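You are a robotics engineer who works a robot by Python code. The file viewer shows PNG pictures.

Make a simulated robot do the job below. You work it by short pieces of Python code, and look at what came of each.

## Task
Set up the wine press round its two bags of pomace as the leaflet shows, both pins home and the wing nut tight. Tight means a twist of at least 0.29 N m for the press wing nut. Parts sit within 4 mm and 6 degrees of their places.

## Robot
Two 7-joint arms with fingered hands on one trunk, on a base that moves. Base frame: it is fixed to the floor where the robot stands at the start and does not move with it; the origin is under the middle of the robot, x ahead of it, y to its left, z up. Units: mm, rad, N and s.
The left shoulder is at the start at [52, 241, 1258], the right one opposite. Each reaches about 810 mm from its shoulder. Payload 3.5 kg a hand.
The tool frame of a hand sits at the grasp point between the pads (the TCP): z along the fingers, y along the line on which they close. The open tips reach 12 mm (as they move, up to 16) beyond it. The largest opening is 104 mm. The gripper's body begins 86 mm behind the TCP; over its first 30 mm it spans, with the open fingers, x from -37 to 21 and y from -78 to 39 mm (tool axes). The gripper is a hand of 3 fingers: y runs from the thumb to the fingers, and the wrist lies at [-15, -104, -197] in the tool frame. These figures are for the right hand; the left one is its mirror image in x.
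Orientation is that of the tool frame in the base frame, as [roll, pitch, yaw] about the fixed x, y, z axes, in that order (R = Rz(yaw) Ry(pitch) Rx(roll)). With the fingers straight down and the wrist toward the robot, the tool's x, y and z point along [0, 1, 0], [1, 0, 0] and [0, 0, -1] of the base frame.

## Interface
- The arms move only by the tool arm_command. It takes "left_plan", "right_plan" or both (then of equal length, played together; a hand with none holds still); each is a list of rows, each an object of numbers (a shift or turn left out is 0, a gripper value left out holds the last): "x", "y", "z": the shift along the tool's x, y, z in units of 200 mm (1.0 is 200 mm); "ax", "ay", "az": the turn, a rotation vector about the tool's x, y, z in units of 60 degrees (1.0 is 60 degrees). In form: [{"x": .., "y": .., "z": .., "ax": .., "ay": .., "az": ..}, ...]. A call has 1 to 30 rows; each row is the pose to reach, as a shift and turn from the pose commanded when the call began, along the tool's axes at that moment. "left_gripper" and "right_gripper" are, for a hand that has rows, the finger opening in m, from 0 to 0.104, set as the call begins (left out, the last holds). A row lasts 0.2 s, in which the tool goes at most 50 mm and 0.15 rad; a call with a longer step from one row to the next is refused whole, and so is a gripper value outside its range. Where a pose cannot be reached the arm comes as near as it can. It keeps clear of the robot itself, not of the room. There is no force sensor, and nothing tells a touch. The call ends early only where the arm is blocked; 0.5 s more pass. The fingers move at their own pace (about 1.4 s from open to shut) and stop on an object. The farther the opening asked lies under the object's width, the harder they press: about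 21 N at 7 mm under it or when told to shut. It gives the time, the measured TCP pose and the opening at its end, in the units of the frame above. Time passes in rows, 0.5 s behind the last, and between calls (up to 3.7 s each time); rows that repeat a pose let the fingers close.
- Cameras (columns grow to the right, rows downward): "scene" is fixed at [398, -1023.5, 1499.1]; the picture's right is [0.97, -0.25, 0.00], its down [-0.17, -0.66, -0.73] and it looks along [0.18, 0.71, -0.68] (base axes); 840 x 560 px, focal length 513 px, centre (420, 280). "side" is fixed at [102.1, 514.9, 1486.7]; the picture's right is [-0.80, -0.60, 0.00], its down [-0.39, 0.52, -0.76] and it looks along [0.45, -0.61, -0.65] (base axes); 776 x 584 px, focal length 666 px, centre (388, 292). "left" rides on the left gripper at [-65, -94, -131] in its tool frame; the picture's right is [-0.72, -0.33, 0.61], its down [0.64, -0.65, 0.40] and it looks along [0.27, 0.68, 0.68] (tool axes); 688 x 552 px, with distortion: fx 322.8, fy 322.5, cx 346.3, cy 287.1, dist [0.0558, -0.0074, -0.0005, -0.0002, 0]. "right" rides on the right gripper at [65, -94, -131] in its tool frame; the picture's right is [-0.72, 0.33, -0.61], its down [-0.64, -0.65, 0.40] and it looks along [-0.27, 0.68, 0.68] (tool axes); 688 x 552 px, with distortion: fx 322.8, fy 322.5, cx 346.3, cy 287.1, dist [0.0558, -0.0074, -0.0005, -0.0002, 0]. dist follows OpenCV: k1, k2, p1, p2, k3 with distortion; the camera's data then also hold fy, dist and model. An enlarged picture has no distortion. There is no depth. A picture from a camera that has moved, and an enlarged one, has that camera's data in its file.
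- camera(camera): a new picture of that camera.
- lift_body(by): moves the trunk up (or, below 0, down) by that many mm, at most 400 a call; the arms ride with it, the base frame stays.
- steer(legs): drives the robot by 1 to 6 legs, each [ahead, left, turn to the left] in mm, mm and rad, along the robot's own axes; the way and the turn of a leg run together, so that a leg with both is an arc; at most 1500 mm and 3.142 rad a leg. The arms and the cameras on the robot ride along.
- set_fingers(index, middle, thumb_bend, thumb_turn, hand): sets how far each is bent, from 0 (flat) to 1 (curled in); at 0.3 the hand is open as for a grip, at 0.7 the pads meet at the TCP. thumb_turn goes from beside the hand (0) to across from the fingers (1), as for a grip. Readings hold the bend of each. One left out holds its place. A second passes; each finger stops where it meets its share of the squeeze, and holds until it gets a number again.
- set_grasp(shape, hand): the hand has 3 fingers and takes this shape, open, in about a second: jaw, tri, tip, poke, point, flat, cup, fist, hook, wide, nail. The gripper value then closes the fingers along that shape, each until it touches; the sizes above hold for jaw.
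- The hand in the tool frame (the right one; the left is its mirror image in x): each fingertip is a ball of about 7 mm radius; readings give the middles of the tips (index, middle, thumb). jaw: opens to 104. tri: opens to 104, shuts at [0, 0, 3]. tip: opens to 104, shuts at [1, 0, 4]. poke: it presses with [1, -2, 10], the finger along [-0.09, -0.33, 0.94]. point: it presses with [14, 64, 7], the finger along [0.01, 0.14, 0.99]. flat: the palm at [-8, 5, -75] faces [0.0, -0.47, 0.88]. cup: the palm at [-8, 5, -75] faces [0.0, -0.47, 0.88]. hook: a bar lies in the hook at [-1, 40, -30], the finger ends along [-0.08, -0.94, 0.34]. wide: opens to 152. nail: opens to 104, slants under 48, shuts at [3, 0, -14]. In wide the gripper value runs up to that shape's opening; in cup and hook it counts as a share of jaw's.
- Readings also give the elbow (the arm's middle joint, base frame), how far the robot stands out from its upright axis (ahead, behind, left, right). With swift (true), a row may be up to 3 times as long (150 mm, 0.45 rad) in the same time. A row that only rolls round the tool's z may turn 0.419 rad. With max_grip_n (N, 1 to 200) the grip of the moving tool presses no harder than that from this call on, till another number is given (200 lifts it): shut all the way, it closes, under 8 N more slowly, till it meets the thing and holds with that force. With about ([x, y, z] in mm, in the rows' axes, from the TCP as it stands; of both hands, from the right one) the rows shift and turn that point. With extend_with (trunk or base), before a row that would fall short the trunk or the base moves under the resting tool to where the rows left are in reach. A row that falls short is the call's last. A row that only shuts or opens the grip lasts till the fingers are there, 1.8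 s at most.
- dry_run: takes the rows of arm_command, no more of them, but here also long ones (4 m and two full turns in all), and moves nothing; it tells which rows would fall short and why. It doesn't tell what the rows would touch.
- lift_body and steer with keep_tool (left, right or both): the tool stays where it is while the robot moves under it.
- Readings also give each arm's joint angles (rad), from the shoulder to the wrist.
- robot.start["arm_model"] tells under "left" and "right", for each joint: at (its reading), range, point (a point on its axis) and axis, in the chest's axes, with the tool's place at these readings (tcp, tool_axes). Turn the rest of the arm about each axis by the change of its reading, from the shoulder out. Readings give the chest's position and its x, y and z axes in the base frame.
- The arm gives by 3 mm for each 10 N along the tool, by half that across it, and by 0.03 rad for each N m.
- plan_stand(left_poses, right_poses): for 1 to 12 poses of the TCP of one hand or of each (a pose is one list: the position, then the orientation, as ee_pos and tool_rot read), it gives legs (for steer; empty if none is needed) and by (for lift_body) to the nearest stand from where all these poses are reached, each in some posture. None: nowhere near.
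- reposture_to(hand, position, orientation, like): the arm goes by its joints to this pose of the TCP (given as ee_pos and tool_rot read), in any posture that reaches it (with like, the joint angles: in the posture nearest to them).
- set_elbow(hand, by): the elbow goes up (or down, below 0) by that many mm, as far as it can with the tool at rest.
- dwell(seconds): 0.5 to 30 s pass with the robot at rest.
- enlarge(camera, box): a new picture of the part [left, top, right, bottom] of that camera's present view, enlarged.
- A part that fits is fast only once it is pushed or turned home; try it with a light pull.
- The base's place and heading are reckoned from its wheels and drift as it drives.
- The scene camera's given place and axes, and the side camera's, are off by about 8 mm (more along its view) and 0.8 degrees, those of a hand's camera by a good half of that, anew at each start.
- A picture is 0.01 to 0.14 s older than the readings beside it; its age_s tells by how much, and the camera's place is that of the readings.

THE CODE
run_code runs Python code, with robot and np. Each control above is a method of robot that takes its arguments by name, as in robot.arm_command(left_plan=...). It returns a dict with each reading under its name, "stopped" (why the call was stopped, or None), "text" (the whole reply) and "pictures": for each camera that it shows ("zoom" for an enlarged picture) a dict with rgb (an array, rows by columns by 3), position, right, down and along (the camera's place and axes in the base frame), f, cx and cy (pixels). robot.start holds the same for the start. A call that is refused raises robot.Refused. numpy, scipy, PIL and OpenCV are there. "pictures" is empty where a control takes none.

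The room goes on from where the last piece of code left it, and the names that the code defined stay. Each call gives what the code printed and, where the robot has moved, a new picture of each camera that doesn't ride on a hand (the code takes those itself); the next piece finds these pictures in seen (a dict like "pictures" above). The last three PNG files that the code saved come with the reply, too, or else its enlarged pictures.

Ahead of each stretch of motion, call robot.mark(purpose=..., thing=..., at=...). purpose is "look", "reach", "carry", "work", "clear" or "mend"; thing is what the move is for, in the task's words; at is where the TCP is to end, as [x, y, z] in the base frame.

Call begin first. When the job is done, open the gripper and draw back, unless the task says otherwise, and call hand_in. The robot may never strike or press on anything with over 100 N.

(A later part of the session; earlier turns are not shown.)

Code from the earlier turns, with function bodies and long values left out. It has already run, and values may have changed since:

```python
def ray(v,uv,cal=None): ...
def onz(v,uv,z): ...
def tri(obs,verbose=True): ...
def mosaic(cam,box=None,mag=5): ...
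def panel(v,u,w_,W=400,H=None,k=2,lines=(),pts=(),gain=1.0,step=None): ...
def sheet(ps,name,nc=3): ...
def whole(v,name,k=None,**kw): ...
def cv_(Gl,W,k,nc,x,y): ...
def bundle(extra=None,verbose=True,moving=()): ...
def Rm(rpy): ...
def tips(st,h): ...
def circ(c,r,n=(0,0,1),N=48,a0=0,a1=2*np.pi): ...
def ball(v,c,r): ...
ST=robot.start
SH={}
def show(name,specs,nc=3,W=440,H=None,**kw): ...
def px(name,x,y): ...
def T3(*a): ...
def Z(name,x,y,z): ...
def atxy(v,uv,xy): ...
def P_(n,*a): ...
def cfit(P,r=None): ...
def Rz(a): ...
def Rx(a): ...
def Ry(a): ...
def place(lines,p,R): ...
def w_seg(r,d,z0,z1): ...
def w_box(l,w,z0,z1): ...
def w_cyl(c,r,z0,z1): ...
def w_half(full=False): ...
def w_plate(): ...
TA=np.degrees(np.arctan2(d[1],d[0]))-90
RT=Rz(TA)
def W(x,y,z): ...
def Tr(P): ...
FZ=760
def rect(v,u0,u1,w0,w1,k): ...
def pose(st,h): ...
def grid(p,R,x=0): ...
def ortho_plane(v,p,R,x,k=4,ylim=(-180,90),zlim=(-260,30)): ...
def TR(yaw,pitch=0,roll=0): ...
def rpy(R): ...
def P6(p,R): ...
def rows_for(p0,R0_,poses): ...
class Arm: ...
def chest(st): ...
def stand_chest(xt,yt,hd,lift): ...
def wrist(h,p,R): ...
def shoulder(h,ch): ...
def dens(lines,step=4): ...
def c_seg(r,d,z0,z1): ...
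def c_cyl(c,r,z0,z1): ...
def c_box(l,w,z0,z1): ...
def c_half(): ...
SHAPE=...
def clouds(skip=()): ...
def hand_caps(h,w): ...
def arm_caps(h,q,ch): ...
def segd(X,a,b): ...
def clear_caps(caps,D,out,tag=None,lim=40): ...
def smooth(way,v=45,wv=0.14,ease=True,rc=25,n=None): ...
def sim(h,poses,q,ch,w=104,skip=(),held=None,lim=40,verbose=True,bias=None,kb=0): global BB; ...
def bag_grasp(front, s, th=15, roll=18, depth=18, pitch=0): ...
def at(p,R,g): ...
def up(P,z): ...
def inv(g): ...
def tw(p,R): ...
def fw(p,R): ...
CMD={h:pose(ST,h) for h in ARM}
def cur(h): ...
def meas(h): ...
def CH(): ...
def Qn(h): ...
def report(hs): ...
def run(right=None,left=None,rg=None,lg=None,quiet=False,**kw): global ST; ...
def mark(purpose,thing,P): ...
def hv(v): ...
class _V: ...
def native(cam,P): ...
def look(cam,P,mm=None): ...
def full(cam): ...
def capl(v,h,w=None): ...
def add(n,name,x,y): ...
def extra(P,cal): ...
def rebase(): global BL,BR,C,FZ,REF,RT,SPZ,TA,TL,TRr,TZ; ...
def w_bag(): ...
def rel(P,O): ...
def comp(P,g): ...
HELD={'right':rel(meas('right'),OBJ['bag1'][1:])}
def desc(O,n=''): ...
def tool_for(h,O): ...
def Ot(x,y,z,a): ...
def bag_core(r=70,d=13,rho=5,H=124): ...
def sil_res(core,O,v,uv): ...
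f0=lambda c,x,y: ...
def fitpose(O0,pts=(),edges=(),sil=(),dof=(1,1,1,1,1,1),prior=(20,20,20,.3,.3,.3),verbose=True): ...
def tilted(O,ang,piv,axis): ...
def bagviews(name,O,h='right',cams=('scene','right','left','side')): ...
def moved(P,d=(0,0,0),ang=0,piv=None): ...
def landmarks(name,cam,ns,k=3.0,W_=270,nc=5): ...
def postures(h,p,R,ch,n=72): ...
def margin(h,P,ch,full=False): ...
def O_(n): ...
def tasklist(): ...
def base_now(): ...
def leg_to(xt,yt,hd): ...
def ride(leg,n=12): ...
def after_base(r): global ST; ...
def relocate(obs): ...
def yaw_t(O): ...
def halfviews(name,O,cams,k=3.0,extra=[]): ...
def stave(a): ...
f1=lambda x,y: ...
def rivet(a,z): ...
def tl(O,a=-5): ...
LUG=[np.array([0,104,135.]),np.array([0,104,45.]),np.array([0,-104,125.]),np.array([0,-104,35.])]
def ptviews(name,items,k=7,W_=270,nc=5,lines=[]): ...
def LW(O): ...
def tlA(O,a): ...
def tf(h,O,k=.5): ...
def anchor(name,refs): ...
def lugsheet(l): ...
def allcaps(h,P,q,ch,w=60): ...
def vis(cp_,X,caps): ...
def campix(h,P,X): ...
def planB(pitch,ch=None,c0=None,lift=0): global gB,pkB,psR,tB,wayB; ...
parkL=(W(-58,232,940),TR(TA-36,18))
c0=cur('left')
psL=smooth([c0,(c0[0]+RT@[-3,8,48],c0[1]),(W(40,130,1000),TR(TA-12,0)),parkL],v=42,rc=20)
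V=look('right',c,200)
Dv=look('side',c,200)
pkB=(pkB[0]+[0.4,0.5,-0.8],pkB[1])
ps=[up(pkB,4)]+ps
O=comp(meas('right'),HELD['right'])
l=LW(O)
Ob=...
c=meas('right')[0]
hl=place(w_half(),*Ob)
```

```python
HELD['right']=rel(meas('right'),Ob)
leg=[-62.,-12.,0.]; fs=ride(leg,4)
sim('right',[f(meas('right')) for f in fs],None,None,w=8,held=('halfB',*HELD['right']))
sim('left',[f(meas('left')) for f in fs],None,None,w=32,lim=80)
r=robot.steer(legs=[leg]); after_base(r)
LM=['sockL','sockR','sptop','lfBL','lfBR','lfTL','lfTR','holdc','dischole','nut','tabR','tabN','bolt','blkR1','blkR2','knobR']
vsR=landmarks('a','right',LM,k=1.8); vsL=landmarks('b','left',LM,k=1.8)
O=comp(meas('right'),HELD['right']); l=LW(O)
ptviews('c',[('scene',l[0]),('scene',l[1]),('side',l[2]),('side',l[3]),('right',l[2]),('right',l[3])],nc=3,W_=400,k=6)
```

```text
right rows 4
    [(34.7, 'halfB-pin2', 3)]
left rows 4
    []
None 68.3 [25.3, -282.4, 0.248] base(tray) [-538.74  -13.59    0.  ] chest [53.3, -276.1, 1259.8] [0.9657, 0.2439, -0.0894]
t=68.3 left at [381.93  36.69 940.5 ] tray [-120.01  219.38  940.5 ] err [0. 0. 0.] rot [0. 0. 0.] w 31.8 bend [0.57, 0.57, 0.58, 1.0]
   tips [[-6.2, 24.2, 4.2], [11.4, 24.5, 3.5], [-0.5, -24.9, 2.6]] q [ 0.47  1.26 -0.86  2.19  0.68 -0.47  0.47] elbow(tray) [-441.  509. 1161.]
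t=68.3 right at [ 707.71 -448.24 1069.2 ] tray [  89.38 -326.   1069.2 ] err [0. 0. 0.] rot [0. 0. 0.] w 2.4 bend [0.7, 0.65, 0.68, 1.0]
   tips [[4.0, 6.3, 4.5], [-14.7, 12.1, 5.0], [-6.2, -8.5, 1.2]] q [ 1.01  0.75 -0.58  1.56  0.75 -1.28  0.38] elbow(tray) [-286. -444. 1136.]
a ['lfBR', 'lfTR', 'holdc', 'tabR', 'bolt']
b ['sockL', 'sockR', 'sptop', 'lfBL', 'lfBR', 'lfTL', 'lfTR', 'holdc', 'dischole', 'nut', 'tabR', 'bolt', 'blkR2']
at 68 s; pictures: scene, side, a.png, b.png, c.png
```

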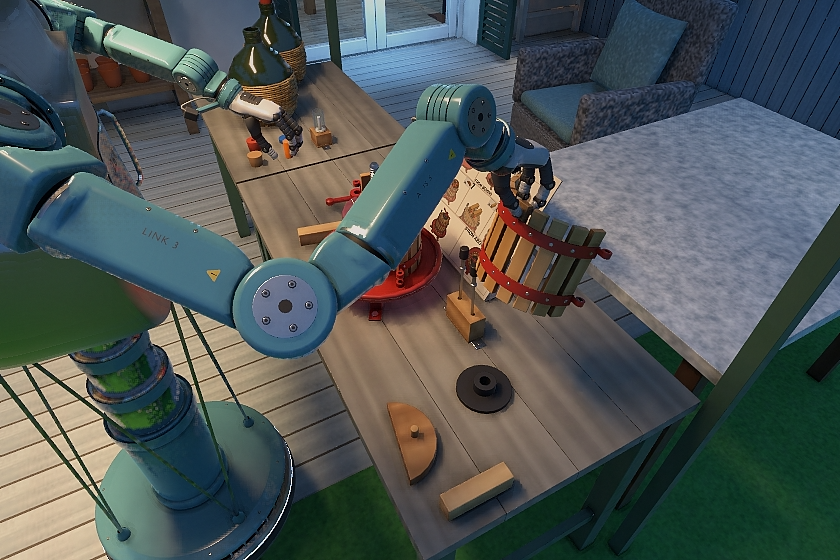

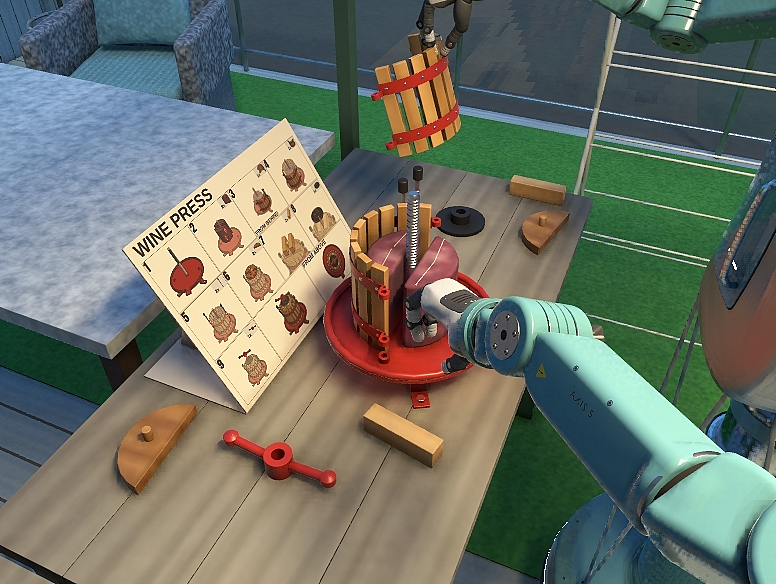

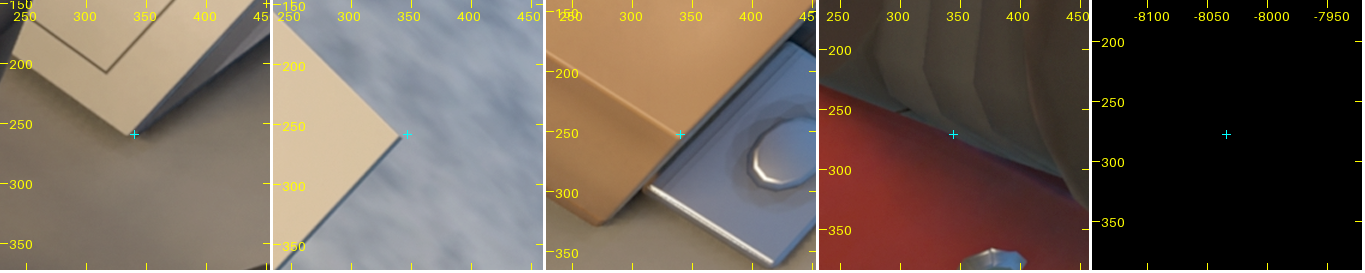

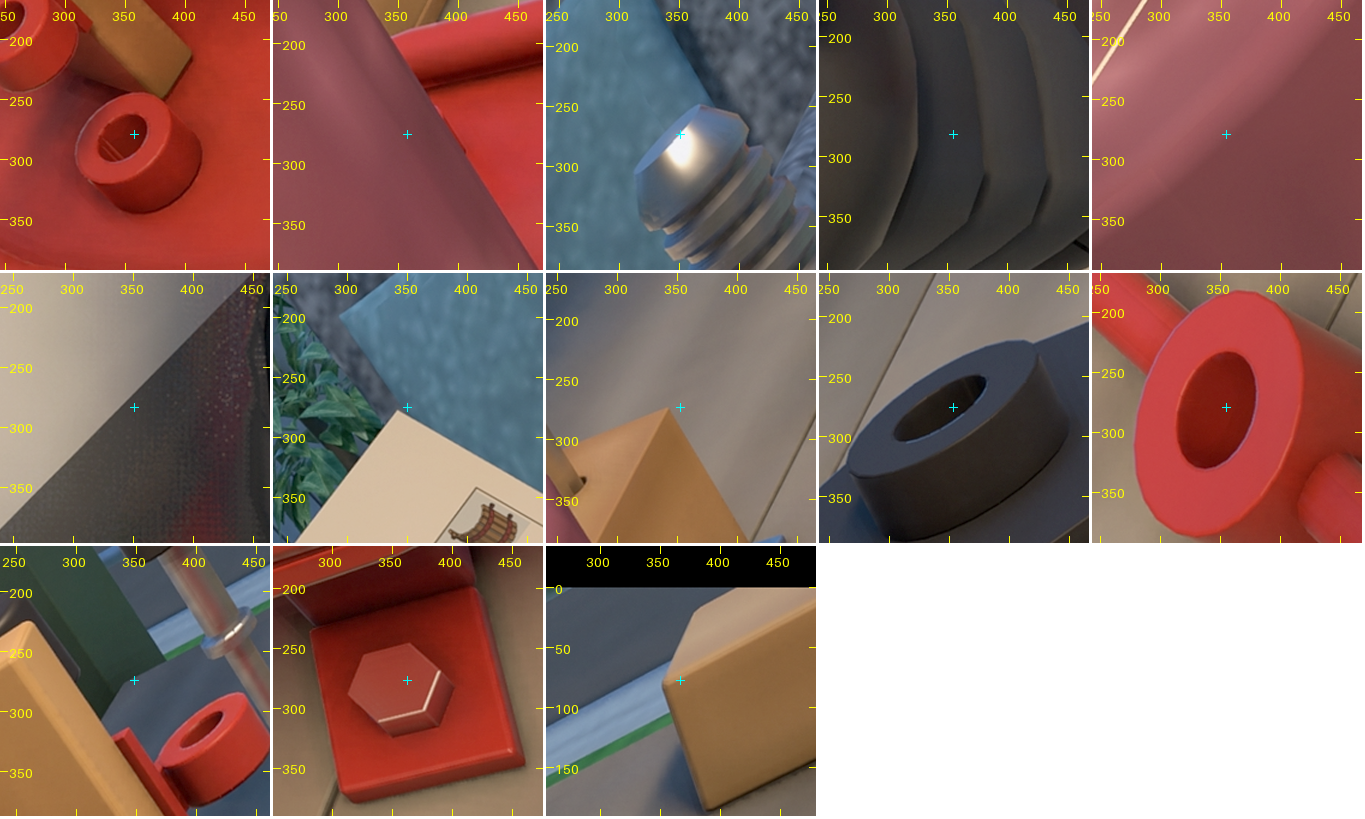

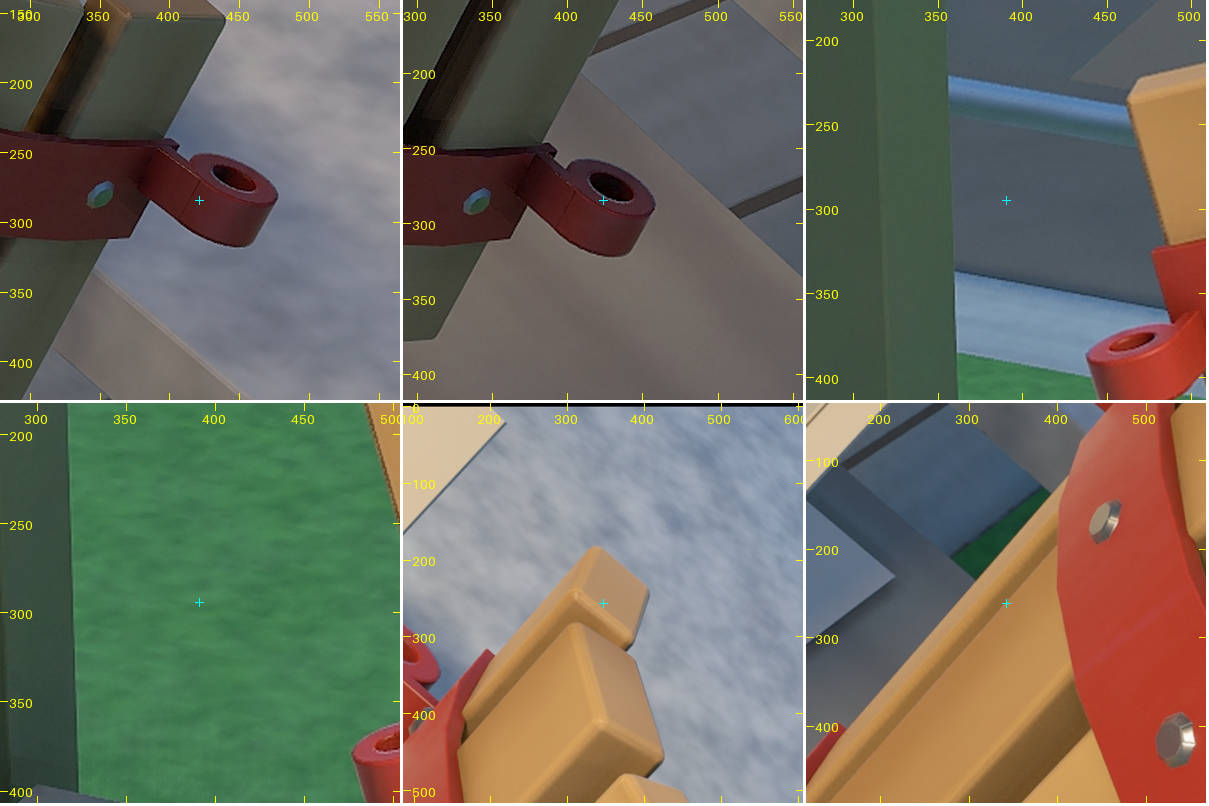

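```python
relocate([('lfBR','a',128,135),('lfTR','a',401,137),('holdc','a',677,136),('sockL','b',122,137),('lfTR','b',397,409),('holdc','b',668,407),('dischole','b',940,408),('nut','b',1216,409),('bolt','b',394,683)])
for v,_,_ in SH['c'][0]:
    if v.cam=='right': v.p0,v.R0=tw(*v.rep)
Ob=fitpose(O,pts=[(LUG[0],*px('c',234,178)),(LUG[1],*px('c',611,187)),(LUG[2],*px('c',1132,341)),(LUG[3],*px('c',399,741)),(stave(-80),*px('c',612,597)),(stave(-60),*px('c',617,692))])
print('tips in half frame',[(Ob[1].T@(tw(t,np.eye(3))[0]-Ob[0])).round(1) for t in tips(ST,'right')])
c=meas('right')[0]; hl=place(w_half(),*Ob)
show('b',[(look('scene',c),c,6.5),(look('side',c),c,6.5),(look('right',c),c,8)],nc=3,W=460,H=600,gain=1.5)
halfviews('a',Ob,('scene','side'),k=2.6)
X=SHAPE['half']@Ob[1].T+Ob[0]; print('lowest',Tr(X[X[:,2].argmin()]))
```

```text
drift [-0.5  -1.08] -0.002499750929565504 hand errs [0.02 0.39 0.36] [ 0.05 -0.1  -0.03] [-0.02 -0.39 -0.35] [ 0.08  0.1  -0.06] 
res [ 0.3  0.2  0.1 -0.2 -0.3 -0.2  0.  -0.1 -0.1 -0.1  0.1  0.4  0.1  0.   0.1  0.1 -0.1 -0.3]
fit res [-0.   0.4  0.6  1.8 -0.2 -0.1  0.2 -1.2 -0.5 -0.3 -0.6 -0.4] sd [0.21 0.47 0.28] [0.29 0.22 0.33]
 tray pos [ 129.2  -334.89  900.15] above floor 139.7 yaw -178.39 up axis (deg, tray x,y) [16.65  1.38]
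tips in half frame [array([ 80.3, -11. , 148.8]), array([ 74.2,   7.5, 150.8]), array([ 94.7,  -0.2, 145.3])]
lowest [ 124.1  -254.23  899.66]
at 68 s; pictures: b.png, a.png
```

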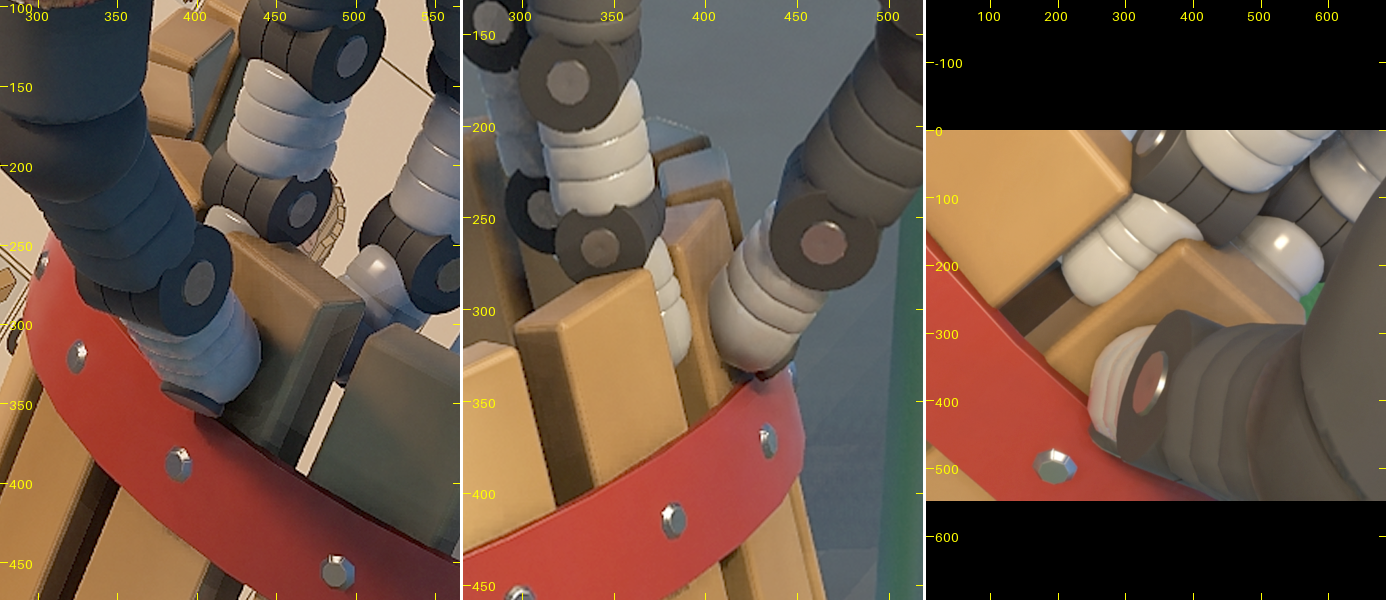

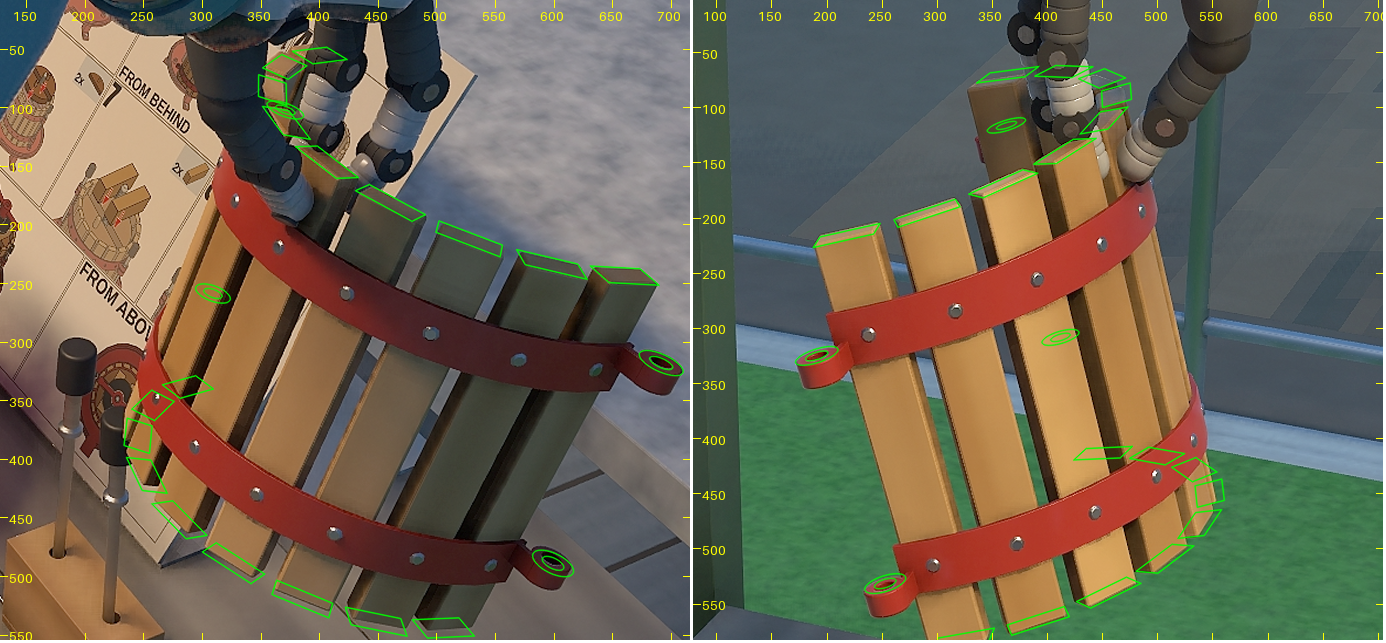

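```python
HELD['right']=rel(meas('right'),Ob)
c0=cur('right'); e=Tr(Ob[0]); print(e,Tr(c0[0]))
def Bat(x,y,z): return moved(c0,(x-e[0],y-e[1],FZ+z-Ob[0][2]))
way=[c0,Bat(60,-300,152),Bat(-62,-150,152),Bat(-62,0,145)]
ps=smooth(way,v=34,rc=55)
ps=[(c0[0]+(ps[0][0]-c0[0])*.35,c0[1])]+ps
q,_=sim('right',ps,Qn('right'),CH(),w=6,held=('halfB',*HELD['right']))
q,_=sim('right',smooth([way[-1],Bat(-58,0,4)]),q,CH(),w=6,held=('halfB',*HELD['right']))
print([round(float(np.linalg.norm(b[0]-a[0])),1) for a,b in zip([c0]+ps,ps)])
print(robot.dry_run(right_plan=rows_for(*CMD['right'],[fw(*x) for x in ps+[Bat(-58,0,4)]]))['text'])
```

```text
[ 129.2  -334.89  900.15] [  88.64 -326.97 1069.2 ]
right rows 15 ikerr 0.0 q_end [ 1.16  0.13 -1.15  2.07  0.35 -2.    1.26] margin [1.8  0.54 1.42 0.16 2.11 0.   1.74] elbow_end(tray) [-215. -264. 1124.] maxdq 0.16
    [(18.2, 'halfB-pin2', 1), (19.6, 'halfB-halfA', 6), (24.6, 'halfB-bag1', 11), (27.7, 'halfB-spindle', 10), (29.7, 'halfB-pin1', 2)]
right rows 5 ikerr 0.0 q_end [ 0.95  0.23 -1.37  1.93  0.11 -1.68  1.36] margin [1.84 0.56 1.19 0.45 2.55 0.05 1.64] elbow_end(tray) [-254. -292. 1067.] maxdq 0.09
    [(2.5, 'halfB-halfA', 4), (2.5, 'halfB-tray', 4), (11.7, 'halfB-bag1', 4), (34.6, 'halfB-bag2', 4), (38.8, 'halfB-sock', 4)]
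[6.5, 12.0, 33.3, 32.8, 32.9, 33.5, 33.6, 33.6, 32.5, 31.7, 32.4, 33.6, 33.6, 23.5, 10.1]
every row is in reach
right fingertips at the last pose, as now bent (base frame): [[455.0, -154.0, 929.0], [466.0, -171.0, 929.0], [444.0, -169.0, 929.0]]
at 68 s; pictures: scene, side
```

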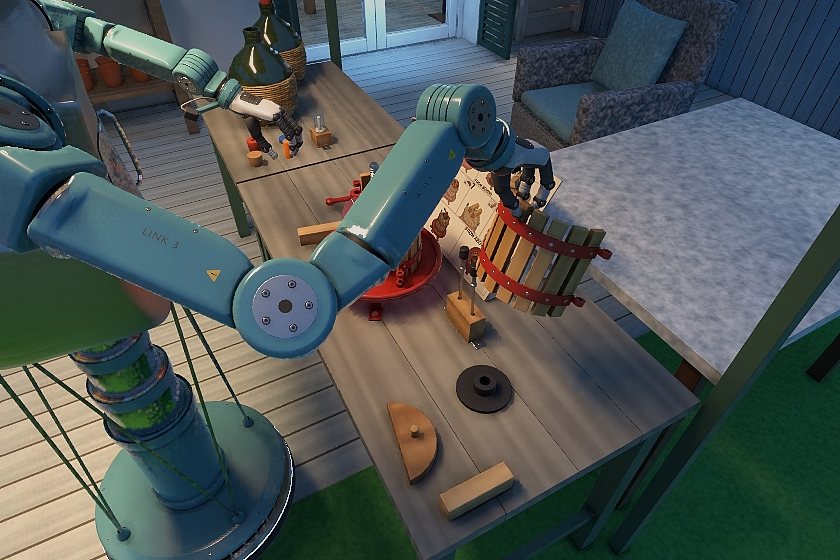

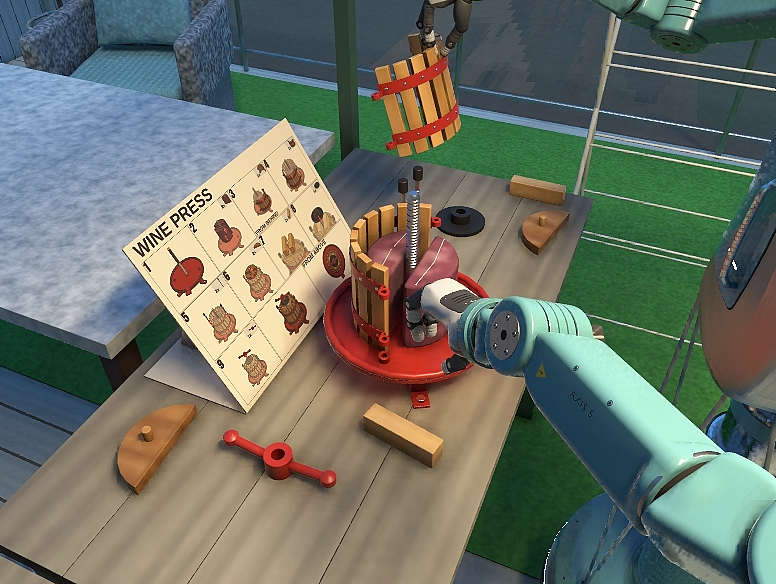

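```python
way=[c0,Bat(50,-305,155),Bat(-68,-185,155),Bat(-66,0,148)]
ps=smooth(way,v=30,rc=55)
ps=[(c0[0]+(ps[0][0]-c0[0])*.35,c0[1])]+ps
q,_=sim('right',ps,Qn('right'),CH(),w=6,held=('halfB',*HELD['right']))
t_=robot.dry_run(right_plan=rows_for(*CMD['right'],[fw(*x) for x in ps]))['text']; print(t_[:80])
if t_.startswith('every'):
    run(right=ps)
    O=comp(meas('right'),HELD['right']); l=LW(O)
    ptviews('c',[('scene',l[0]),('scene',l[1]),('side',l[2]),('side',l[3]),('left',l[2]),('left',l[3]),('side',l[0]),('left',l[1])],nc=4,W_=340,k=5)
    c=meas('right')[0]; show('b',[(look('scene',c),c,6.5),(look('side',c),c,6.5),(look('right',c),c,8)],nc=3,W=460,H=500,gain=1.5)
```

```text
right rows 18 ikerr 0.1 q_end [ 1.21  0.15 -1.18  2.08  0.4  -2.    1.31] margin [1.76 0.55 1.38 0.1  2.11 0.   1.69] elbow_end(tray) [-209. -267. 1135.] maxdq 0.14
    [(18.7, 'halfB-pin2', 1), (27.4, 'halfB-bag1', 14), (32.8, 'halfB-spindle', 12), (34.4, 'halfB-pin1', 2), (38.4, 'halfB-halfA', 8)]
every row is in reach
right fingertips at the last pose, as now bent (base frame
t=72.4 right at [ 441.03 -166.36 1077.6 ] tray [-107.7     8.26 1077.6 ] err [-1.19  0.08  0.1 ] rot [ 0.02 -0.05 -0.11] w 4.1 bend [0.7, 0.7, 0.69, 0.99]
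   tips [[3.0, 5.7, 2.7], [-8.1, 8.1, 2.6], [6.0, -8.2, 1.7]] q [ 1.49  0.22 -1.42  2.08  0.65 -1.85  1.59] elbow(tray) [-187. -286. 1208.]
at 72 s; pictures: scene, side, c.png, b.png
```

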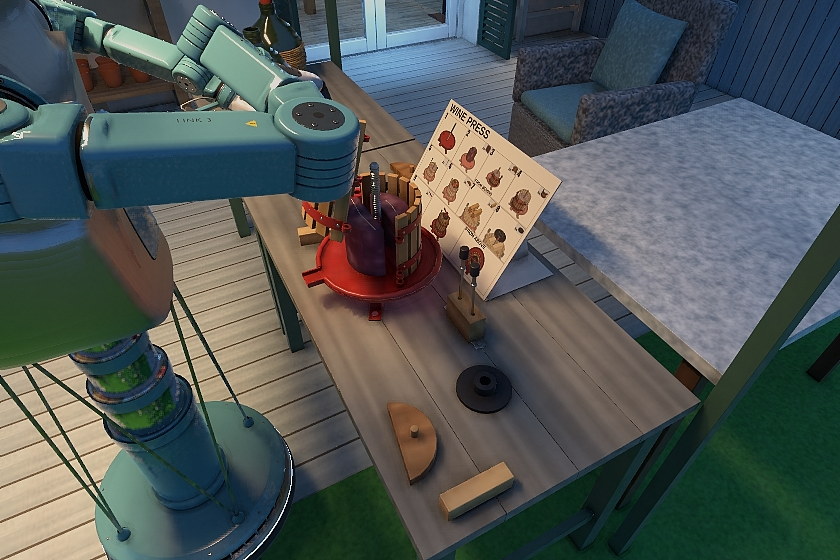

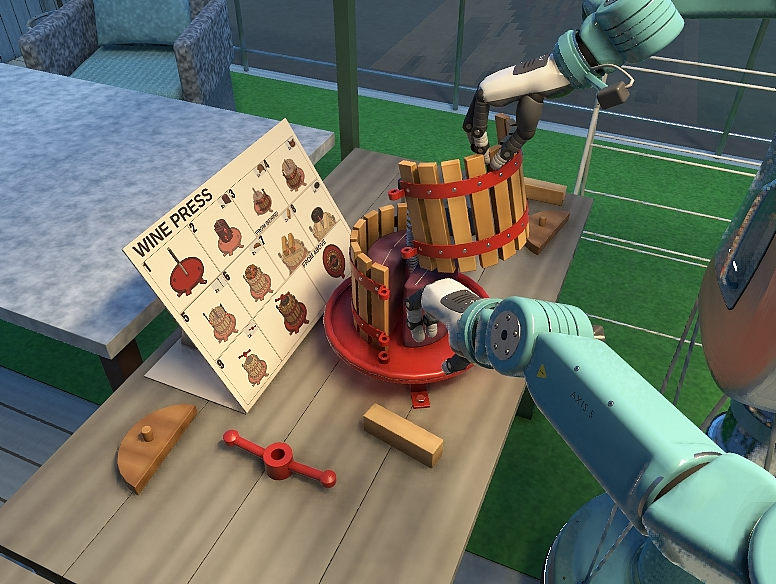

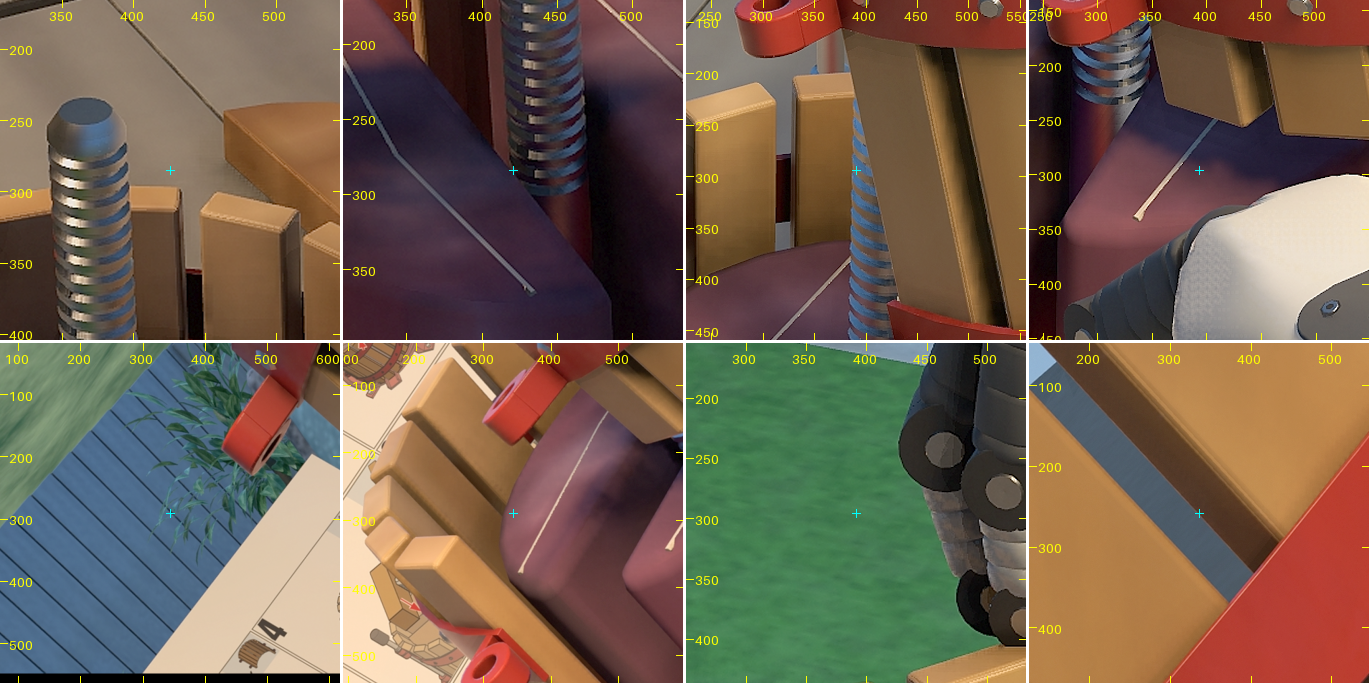

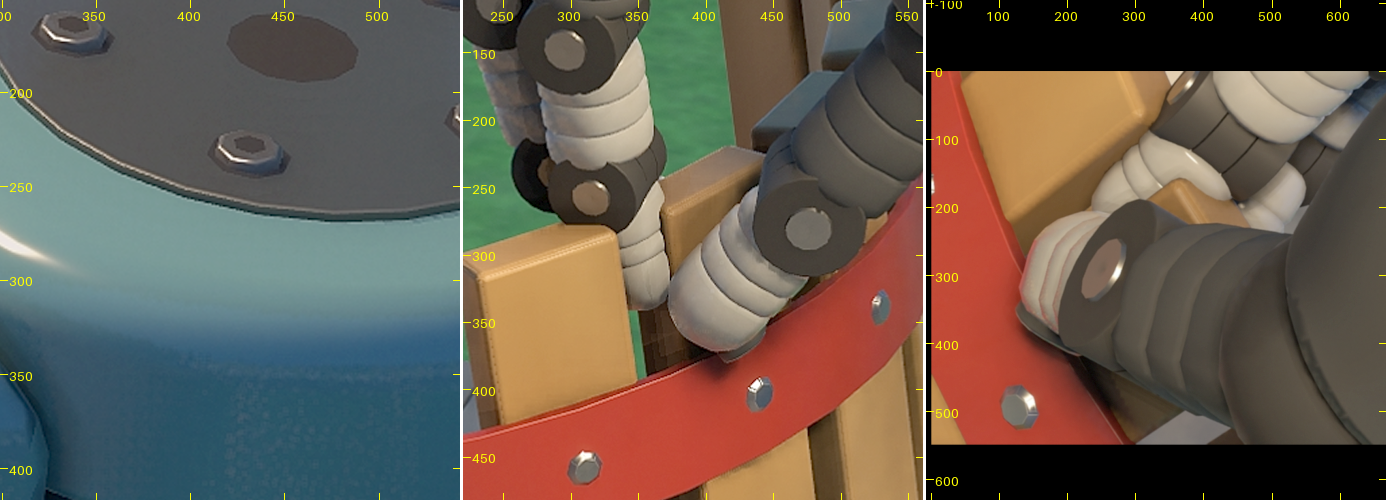

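```python
gp=np.array([85.5,0,146.]); P=O[0]+O[1]@gp; O1=(P+Rz(-25)@(O[0]-P),Rz(-25)@O[1])
halfviews('a',O1,('side','scene','left','right'),k=2.6)
```

```text
at 72 s; pictures: a.png
```

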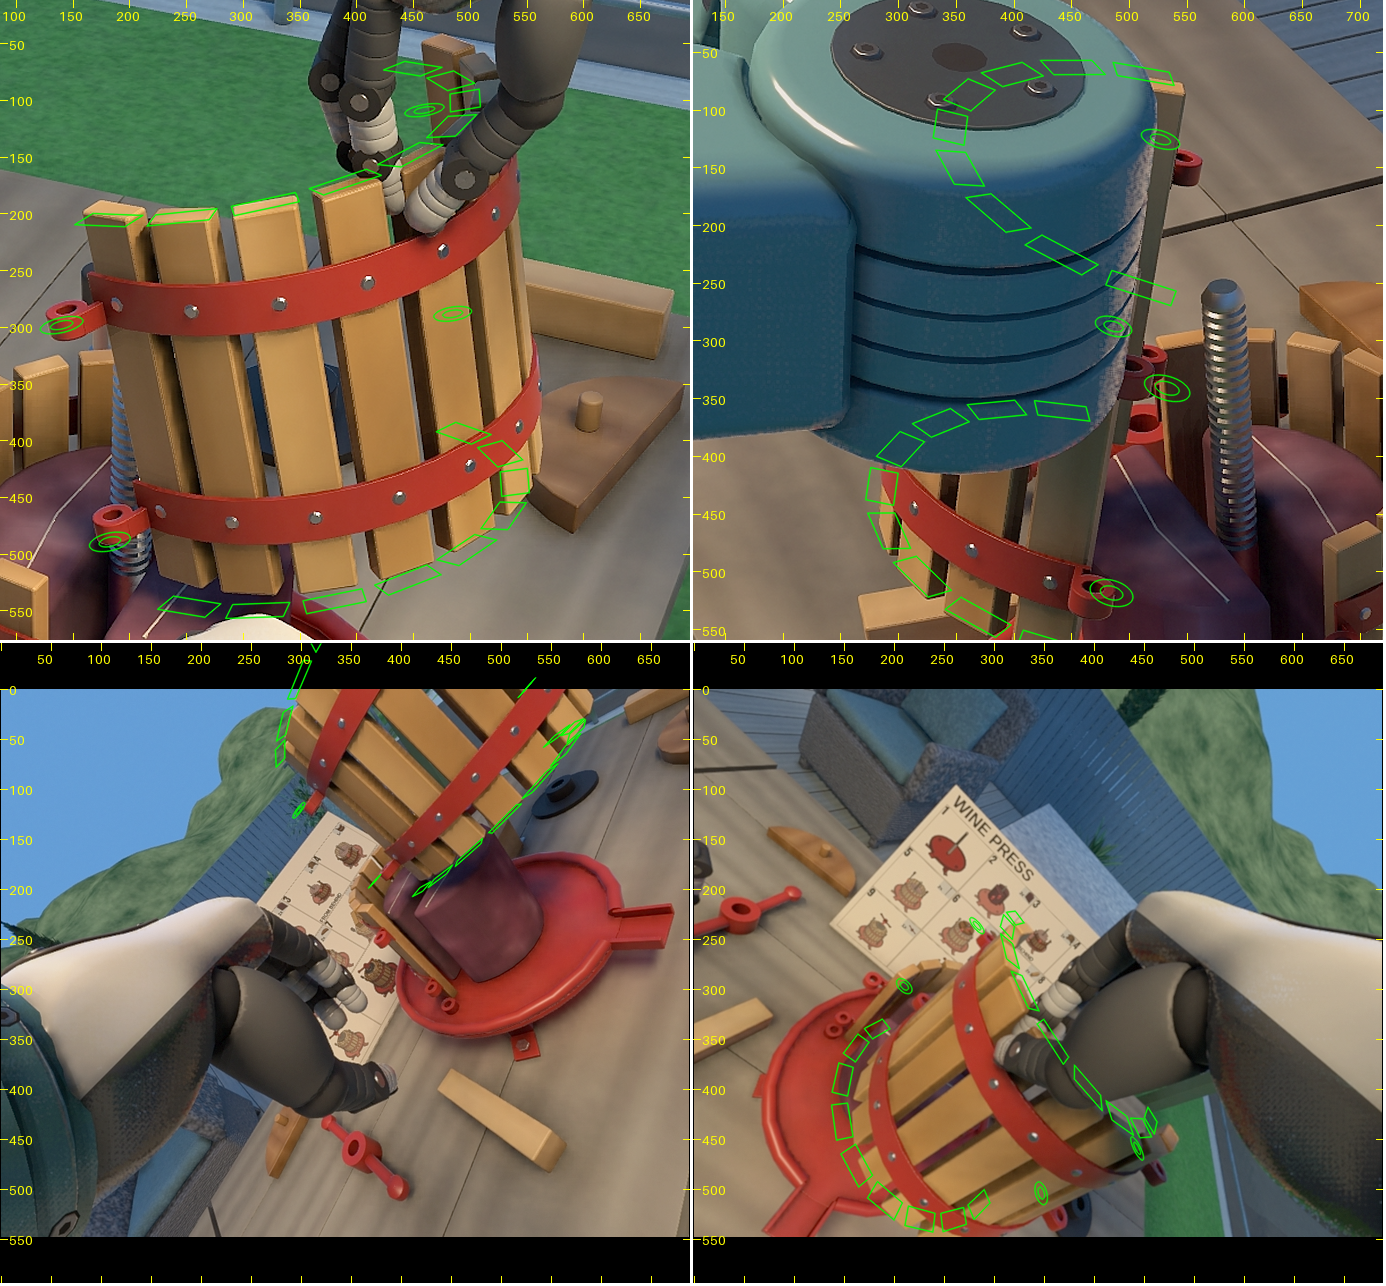

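```python
pts=[(rivet(a,125),*px('a',x,y)) for a,x,y in [(-80,117,304),(-60,191,310),(-40,280,304),(-20,368,283),(0,443,250),(20,495,214),(0,993,1084),(20,1033,1137),(40,1077,1173),(-20,969,1028)]]
pts+=[(rivet(a,35),*px('a',x,y)) for a,x,y in [(-80,160,513),(-60,232,523),(-40,316,518),(-20,399,497),(0,470,464),(20,518,427),(80,1049,582),(60,971,550),(40,915,508),(0,892,1157),(20,922,1202)]]
Ob=fitpose(O1,pts=pts)
print('tips in half frame',[(Ob[1].T@(tw(t,np.eye(3))[0]-Ob[0])).round(1) for t in tips(ST,'right')])
print('up in own heading',np.degrees(Rz(-np.degrees(np.arctan2(Ob[1][1,0],Ob[1][0,0])))@Ob[1][:,2]))
X=SHAPE['half']@Ob[1].T+Ob[0]; print('lowest',Tr(X[X[:,2].argmin()]))
```

```text
fit res [ 0.3 -0.   0.4  0.3  0.  -0.2  0.2 -0.2  0.4  0.2  0.4 -0.2  0.1 -1.1 -0.5 -1.1 -1.3 -1.7 -0.1 -0.5  0.6 -0.7  0.3 -0.4  0.1 -0.2  0.3  0.2  0.4  0.6  0.6
 -0.3  0.1  1.5  0.   1.2 -0.4  1.   0.1 -2.1  1.1 -1.7] sd [0.12 0.23 0.21] [0.15 0.12 0.12]
 tray pos [-71.35 -36.26 912.37] above floor 151.9 yaw 149.88 up axis (deg, tray x,y) [13.48 -1.46]
tips in half frame [array([ 84.8, -11.7, 150.4]), array([ 76.9,  -3.7, 151.9]), array([ 97.4,  -6.9, 145.9])]
up in own heading [-12.39  -5.51  55.67]
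lowest [-31.03  45.78 904.75]
at 72 s; pictures: none, as the robot has not moved
```

```python
HELD['right']=rel(meas('right'),Ob)
c0=cur('right'); p1=moved(c0,(0,0,0),27); O1=comp(p1,HELD['right']); desc(O1)
def low(O): X=SHAPE['half']@O[1].T+O[0]; return X[:,2].min()-FZ
e=Tr(O1[0]+O1[1]@[0,0,60]); print(e,low(O1))
p2=moved(p1,(-64-Tr(O1[0])[0],-e[1],0)); p3=up(p2,18-low(O1)); desc(comp(p3,HELD['right']))
ps=smooth([c0,p2,up(p2,-25),p3],v=24,wv=.09,rc=18)
q,_=sim('right',ps,Qn('right'),CH(),w=6,held=('halfB',*HELD['right']))
for dy in (-15,15,28):
    P=p3[0]; H=rel(p3,(P+Rz(dy)@(comp(p3,HELD['right'])[0]-P),Rz(dy)@comp(p3,HELD['right'])[1]))
    sim('right',ps[5:],None,CH(),w=6,held=('halfB',*H))
```

```text
tray pos [-54.05 -15.22 912.24] above floor 151.8 yaw 176.99 up axis (deg, tray x,y) [12.71  4.88]
[-40.73 -10.11 970.52] 144.12417360627035
 tray pos [-64.    -5.11 786.11] above floor 25.7 yaw 176.99 up axis (deg, tray x,y) [12.71  4.88]
right rows 12 ikerr 0.0 q_end [ 1.25  0.41 -1.61  2.06  0.39 -1.27  1.26] margin [1.48 0.64 0.96 0.35 2.15 0.19 1.44] elbow_end(tray) [-219. -344. 1141.] maxdq 0.08
    [(13.9, 'halfB-tray', 11), (16.9, 'halfB-halfA', 11), (21.1, 'halfB-bag1', 0), (32.2, 'halfB-spindle', 0)]
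right rows 7
    [(0.5, 'halfB-bag1', 3), (6.7, 'halfB-halfA', 6), (20.3, 'halfB-tray', 6), (23.5, 'halfB-bag2', 6), (38.9, 'halfB-sock', 6)]
right rows 7
    [(0.4, 'halfB-bag1', 6), (6.2, 'halfB-tray', 6), (7.8, 'halfB-halfA', 6), (35.6, 'halfB-bag2', 4)]
right rows 7
    [(0.5, 'halfB-bag1', 6), (6.8, 'halfB-tray', 6), (11.3, 'halfB-bag2', 4), (11.5, 'halfB-halfA', 2), (14.7, 'halfB-spindle', 5)]
at 72 s; pictures: none, as the robot has not moved
```

```python
p2=moved(p1,(-66-Tr(O1[0])[0],-e[1],-2))
ps=smooth([c0,p2],v=24,wv=.075)
run(right=ps)
O=comp(meas('right'),HELD['right']); halfviews('a',O,('side','scene','left','right'),k=2.6)
```

```text
t=74.8 right at [ 428.25 -159.33 1074.5 ] tray [-118.59   17.97 1074.5 ] err [-0.07 -0.08 -1.  ] rot [ 0.   -0.   -0.13] w 3.9 bend [0.71, 0.67, 0.68, 1.0]
   tips [[6.0, 2.6, 2.9], [-9.0, 11.5, 3.9], [2.4, -8.9, 2.9]] q [ 1.47  0.39 -1.41  2.17  0.72 -1.45  1.21] elbow(tray) [-199. -335. 1207.]
at 75 s; pictures: scene, side, a.png
```

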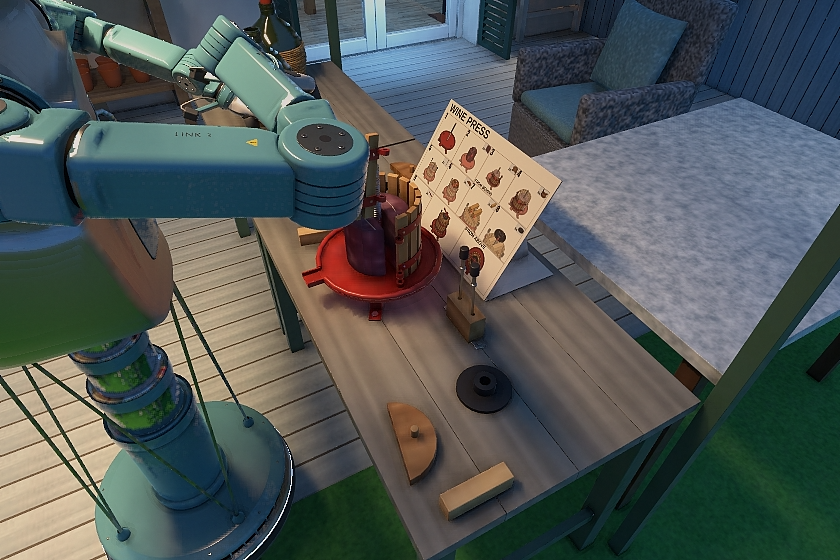

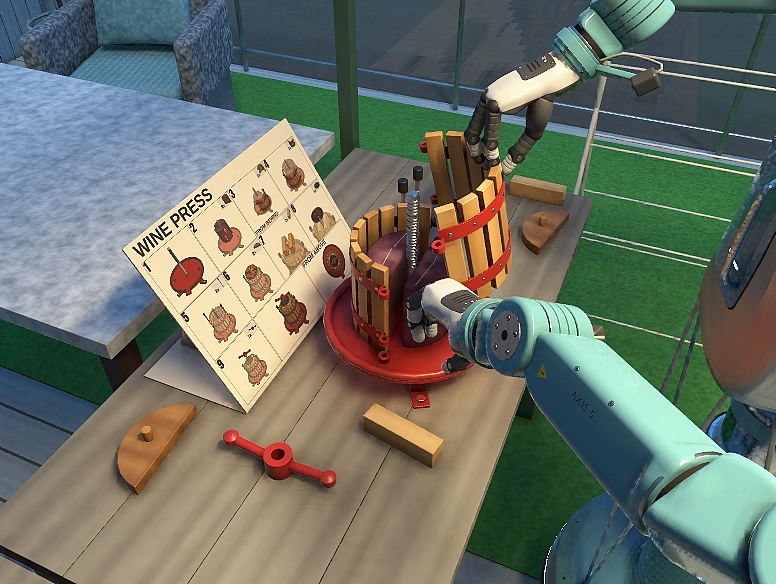

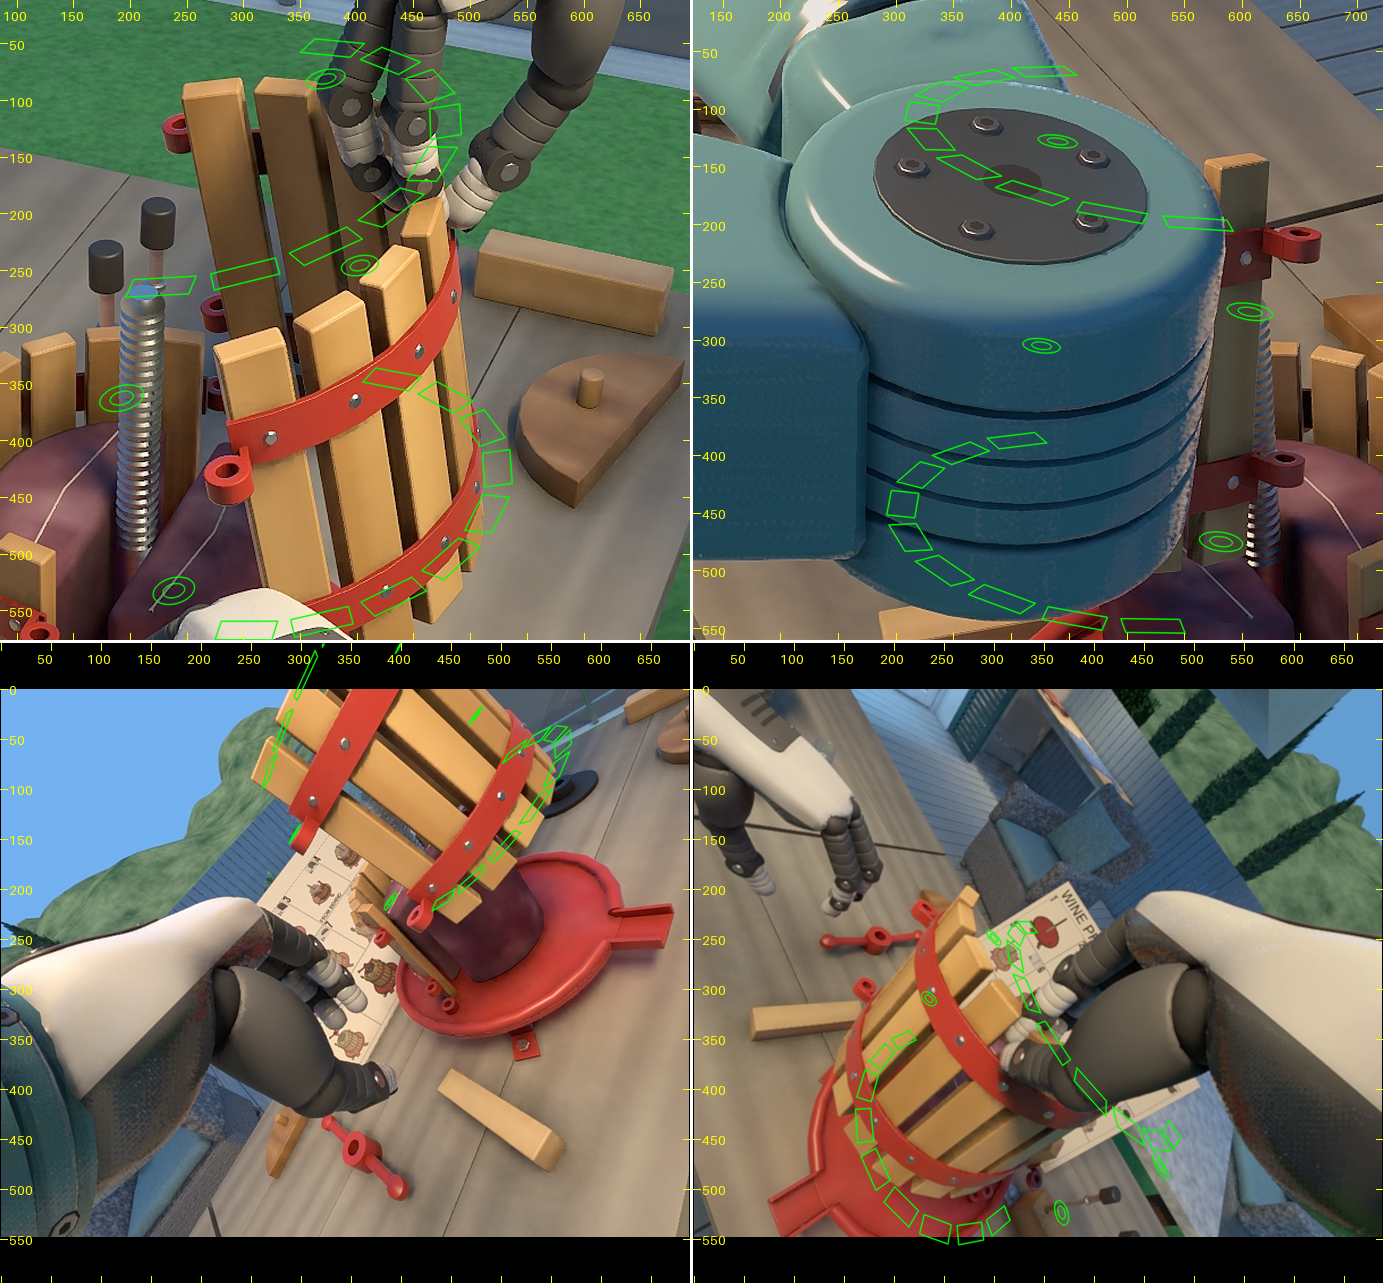

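```python
P=O[0]+O[1]@gp; O1=(P+Rz(25)@(O[0]-P),Rz(25)@O[1])
pts=[(rivet(a,125),*px('a',x,y)) for a,x,y in [(-80,270,438),(-60,355,401),(-40,419,351),(-20,454,295),(80,1246,258),(-80,313,801),(-60,345,743),(-20,960,1041),(20,1049,1114)]]
pts+=[(rivet(a,35),*px('a',x,y)) for a,x,y in [(-60,386,590),(-40,444,542),(80,1224,483),(-80,431,888),(-60,468,845),(-40,501,796)]]+[(LUG[2],*px('a',228,470))]
Ob=fitpose(O1,pts=pts)
def state(h,Ob):
    print('tips in part frame',[(Ob[1].T@(tw(t,np.eye(3))[0]-Ob[0])).round(1) for t in tips(ST,h)])
    print('up in own heading',np.degrees(Rz(-np.degrees(np.arctan2(Ob[1][1,0],Ob[1][0,0])))@Ob[1][:,2])[:2])
state('right',Ob); print(low(Ob))
r=robot.camera(camera='side'); print(r['time'],r['right_bend'],r['right_fingertips'])
c=meas('right')[0]; show('b',[(look('side',Ob[0]+Ob[1]@[40,0,90],260),Ob[0]+Ob[1]@[40,0,90],2.0,{'lines':place(w_half(),*Ob)}),(look('side',c),c,6.5),(look('right',c),c,8)],nc=3,W=460,H=560,gain=1.5)
```

```text
fit res [ 0.7 -0.5  0.7 -0.1  0.8  0.1  0.8  0.3 -0.4  0.4  0.1  0.7  0.1  1.1  0.4 -1.5  0.4 -0.8  0.2 -0.1  0.7 -0.4  4.1  0.4  0.  -0.1 -0.2  0.4 -0.3  0.2 -0.1
 -0.7] sd [0.17 0.19 0.13] [0.13 0.14 0.17]
 tray pos [-63.56  26.84 908.57] above floor 148.1 yaw -155.99 up axis (deg, tray x,y) [9.61 7.88]
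tips in part frame [array([ 84.7, -12. , 150. ]), array([ 74.4,   2. , 151.8]), array([ 94.9,  -7.3, 145.7])]
up in own heading [-11.98  -3.29]
143.90914083122823
Traceback (most recent call last):
  File "code87", line 10, in <module>
    r=robot.camera(camera='side'); print(r['time'],r['right_bend'],r['right_fingertips'])
                                         ~^^^^^^^^
KeyError: 'time'
at 75 s; pictures: none, as the robot has not moved
```

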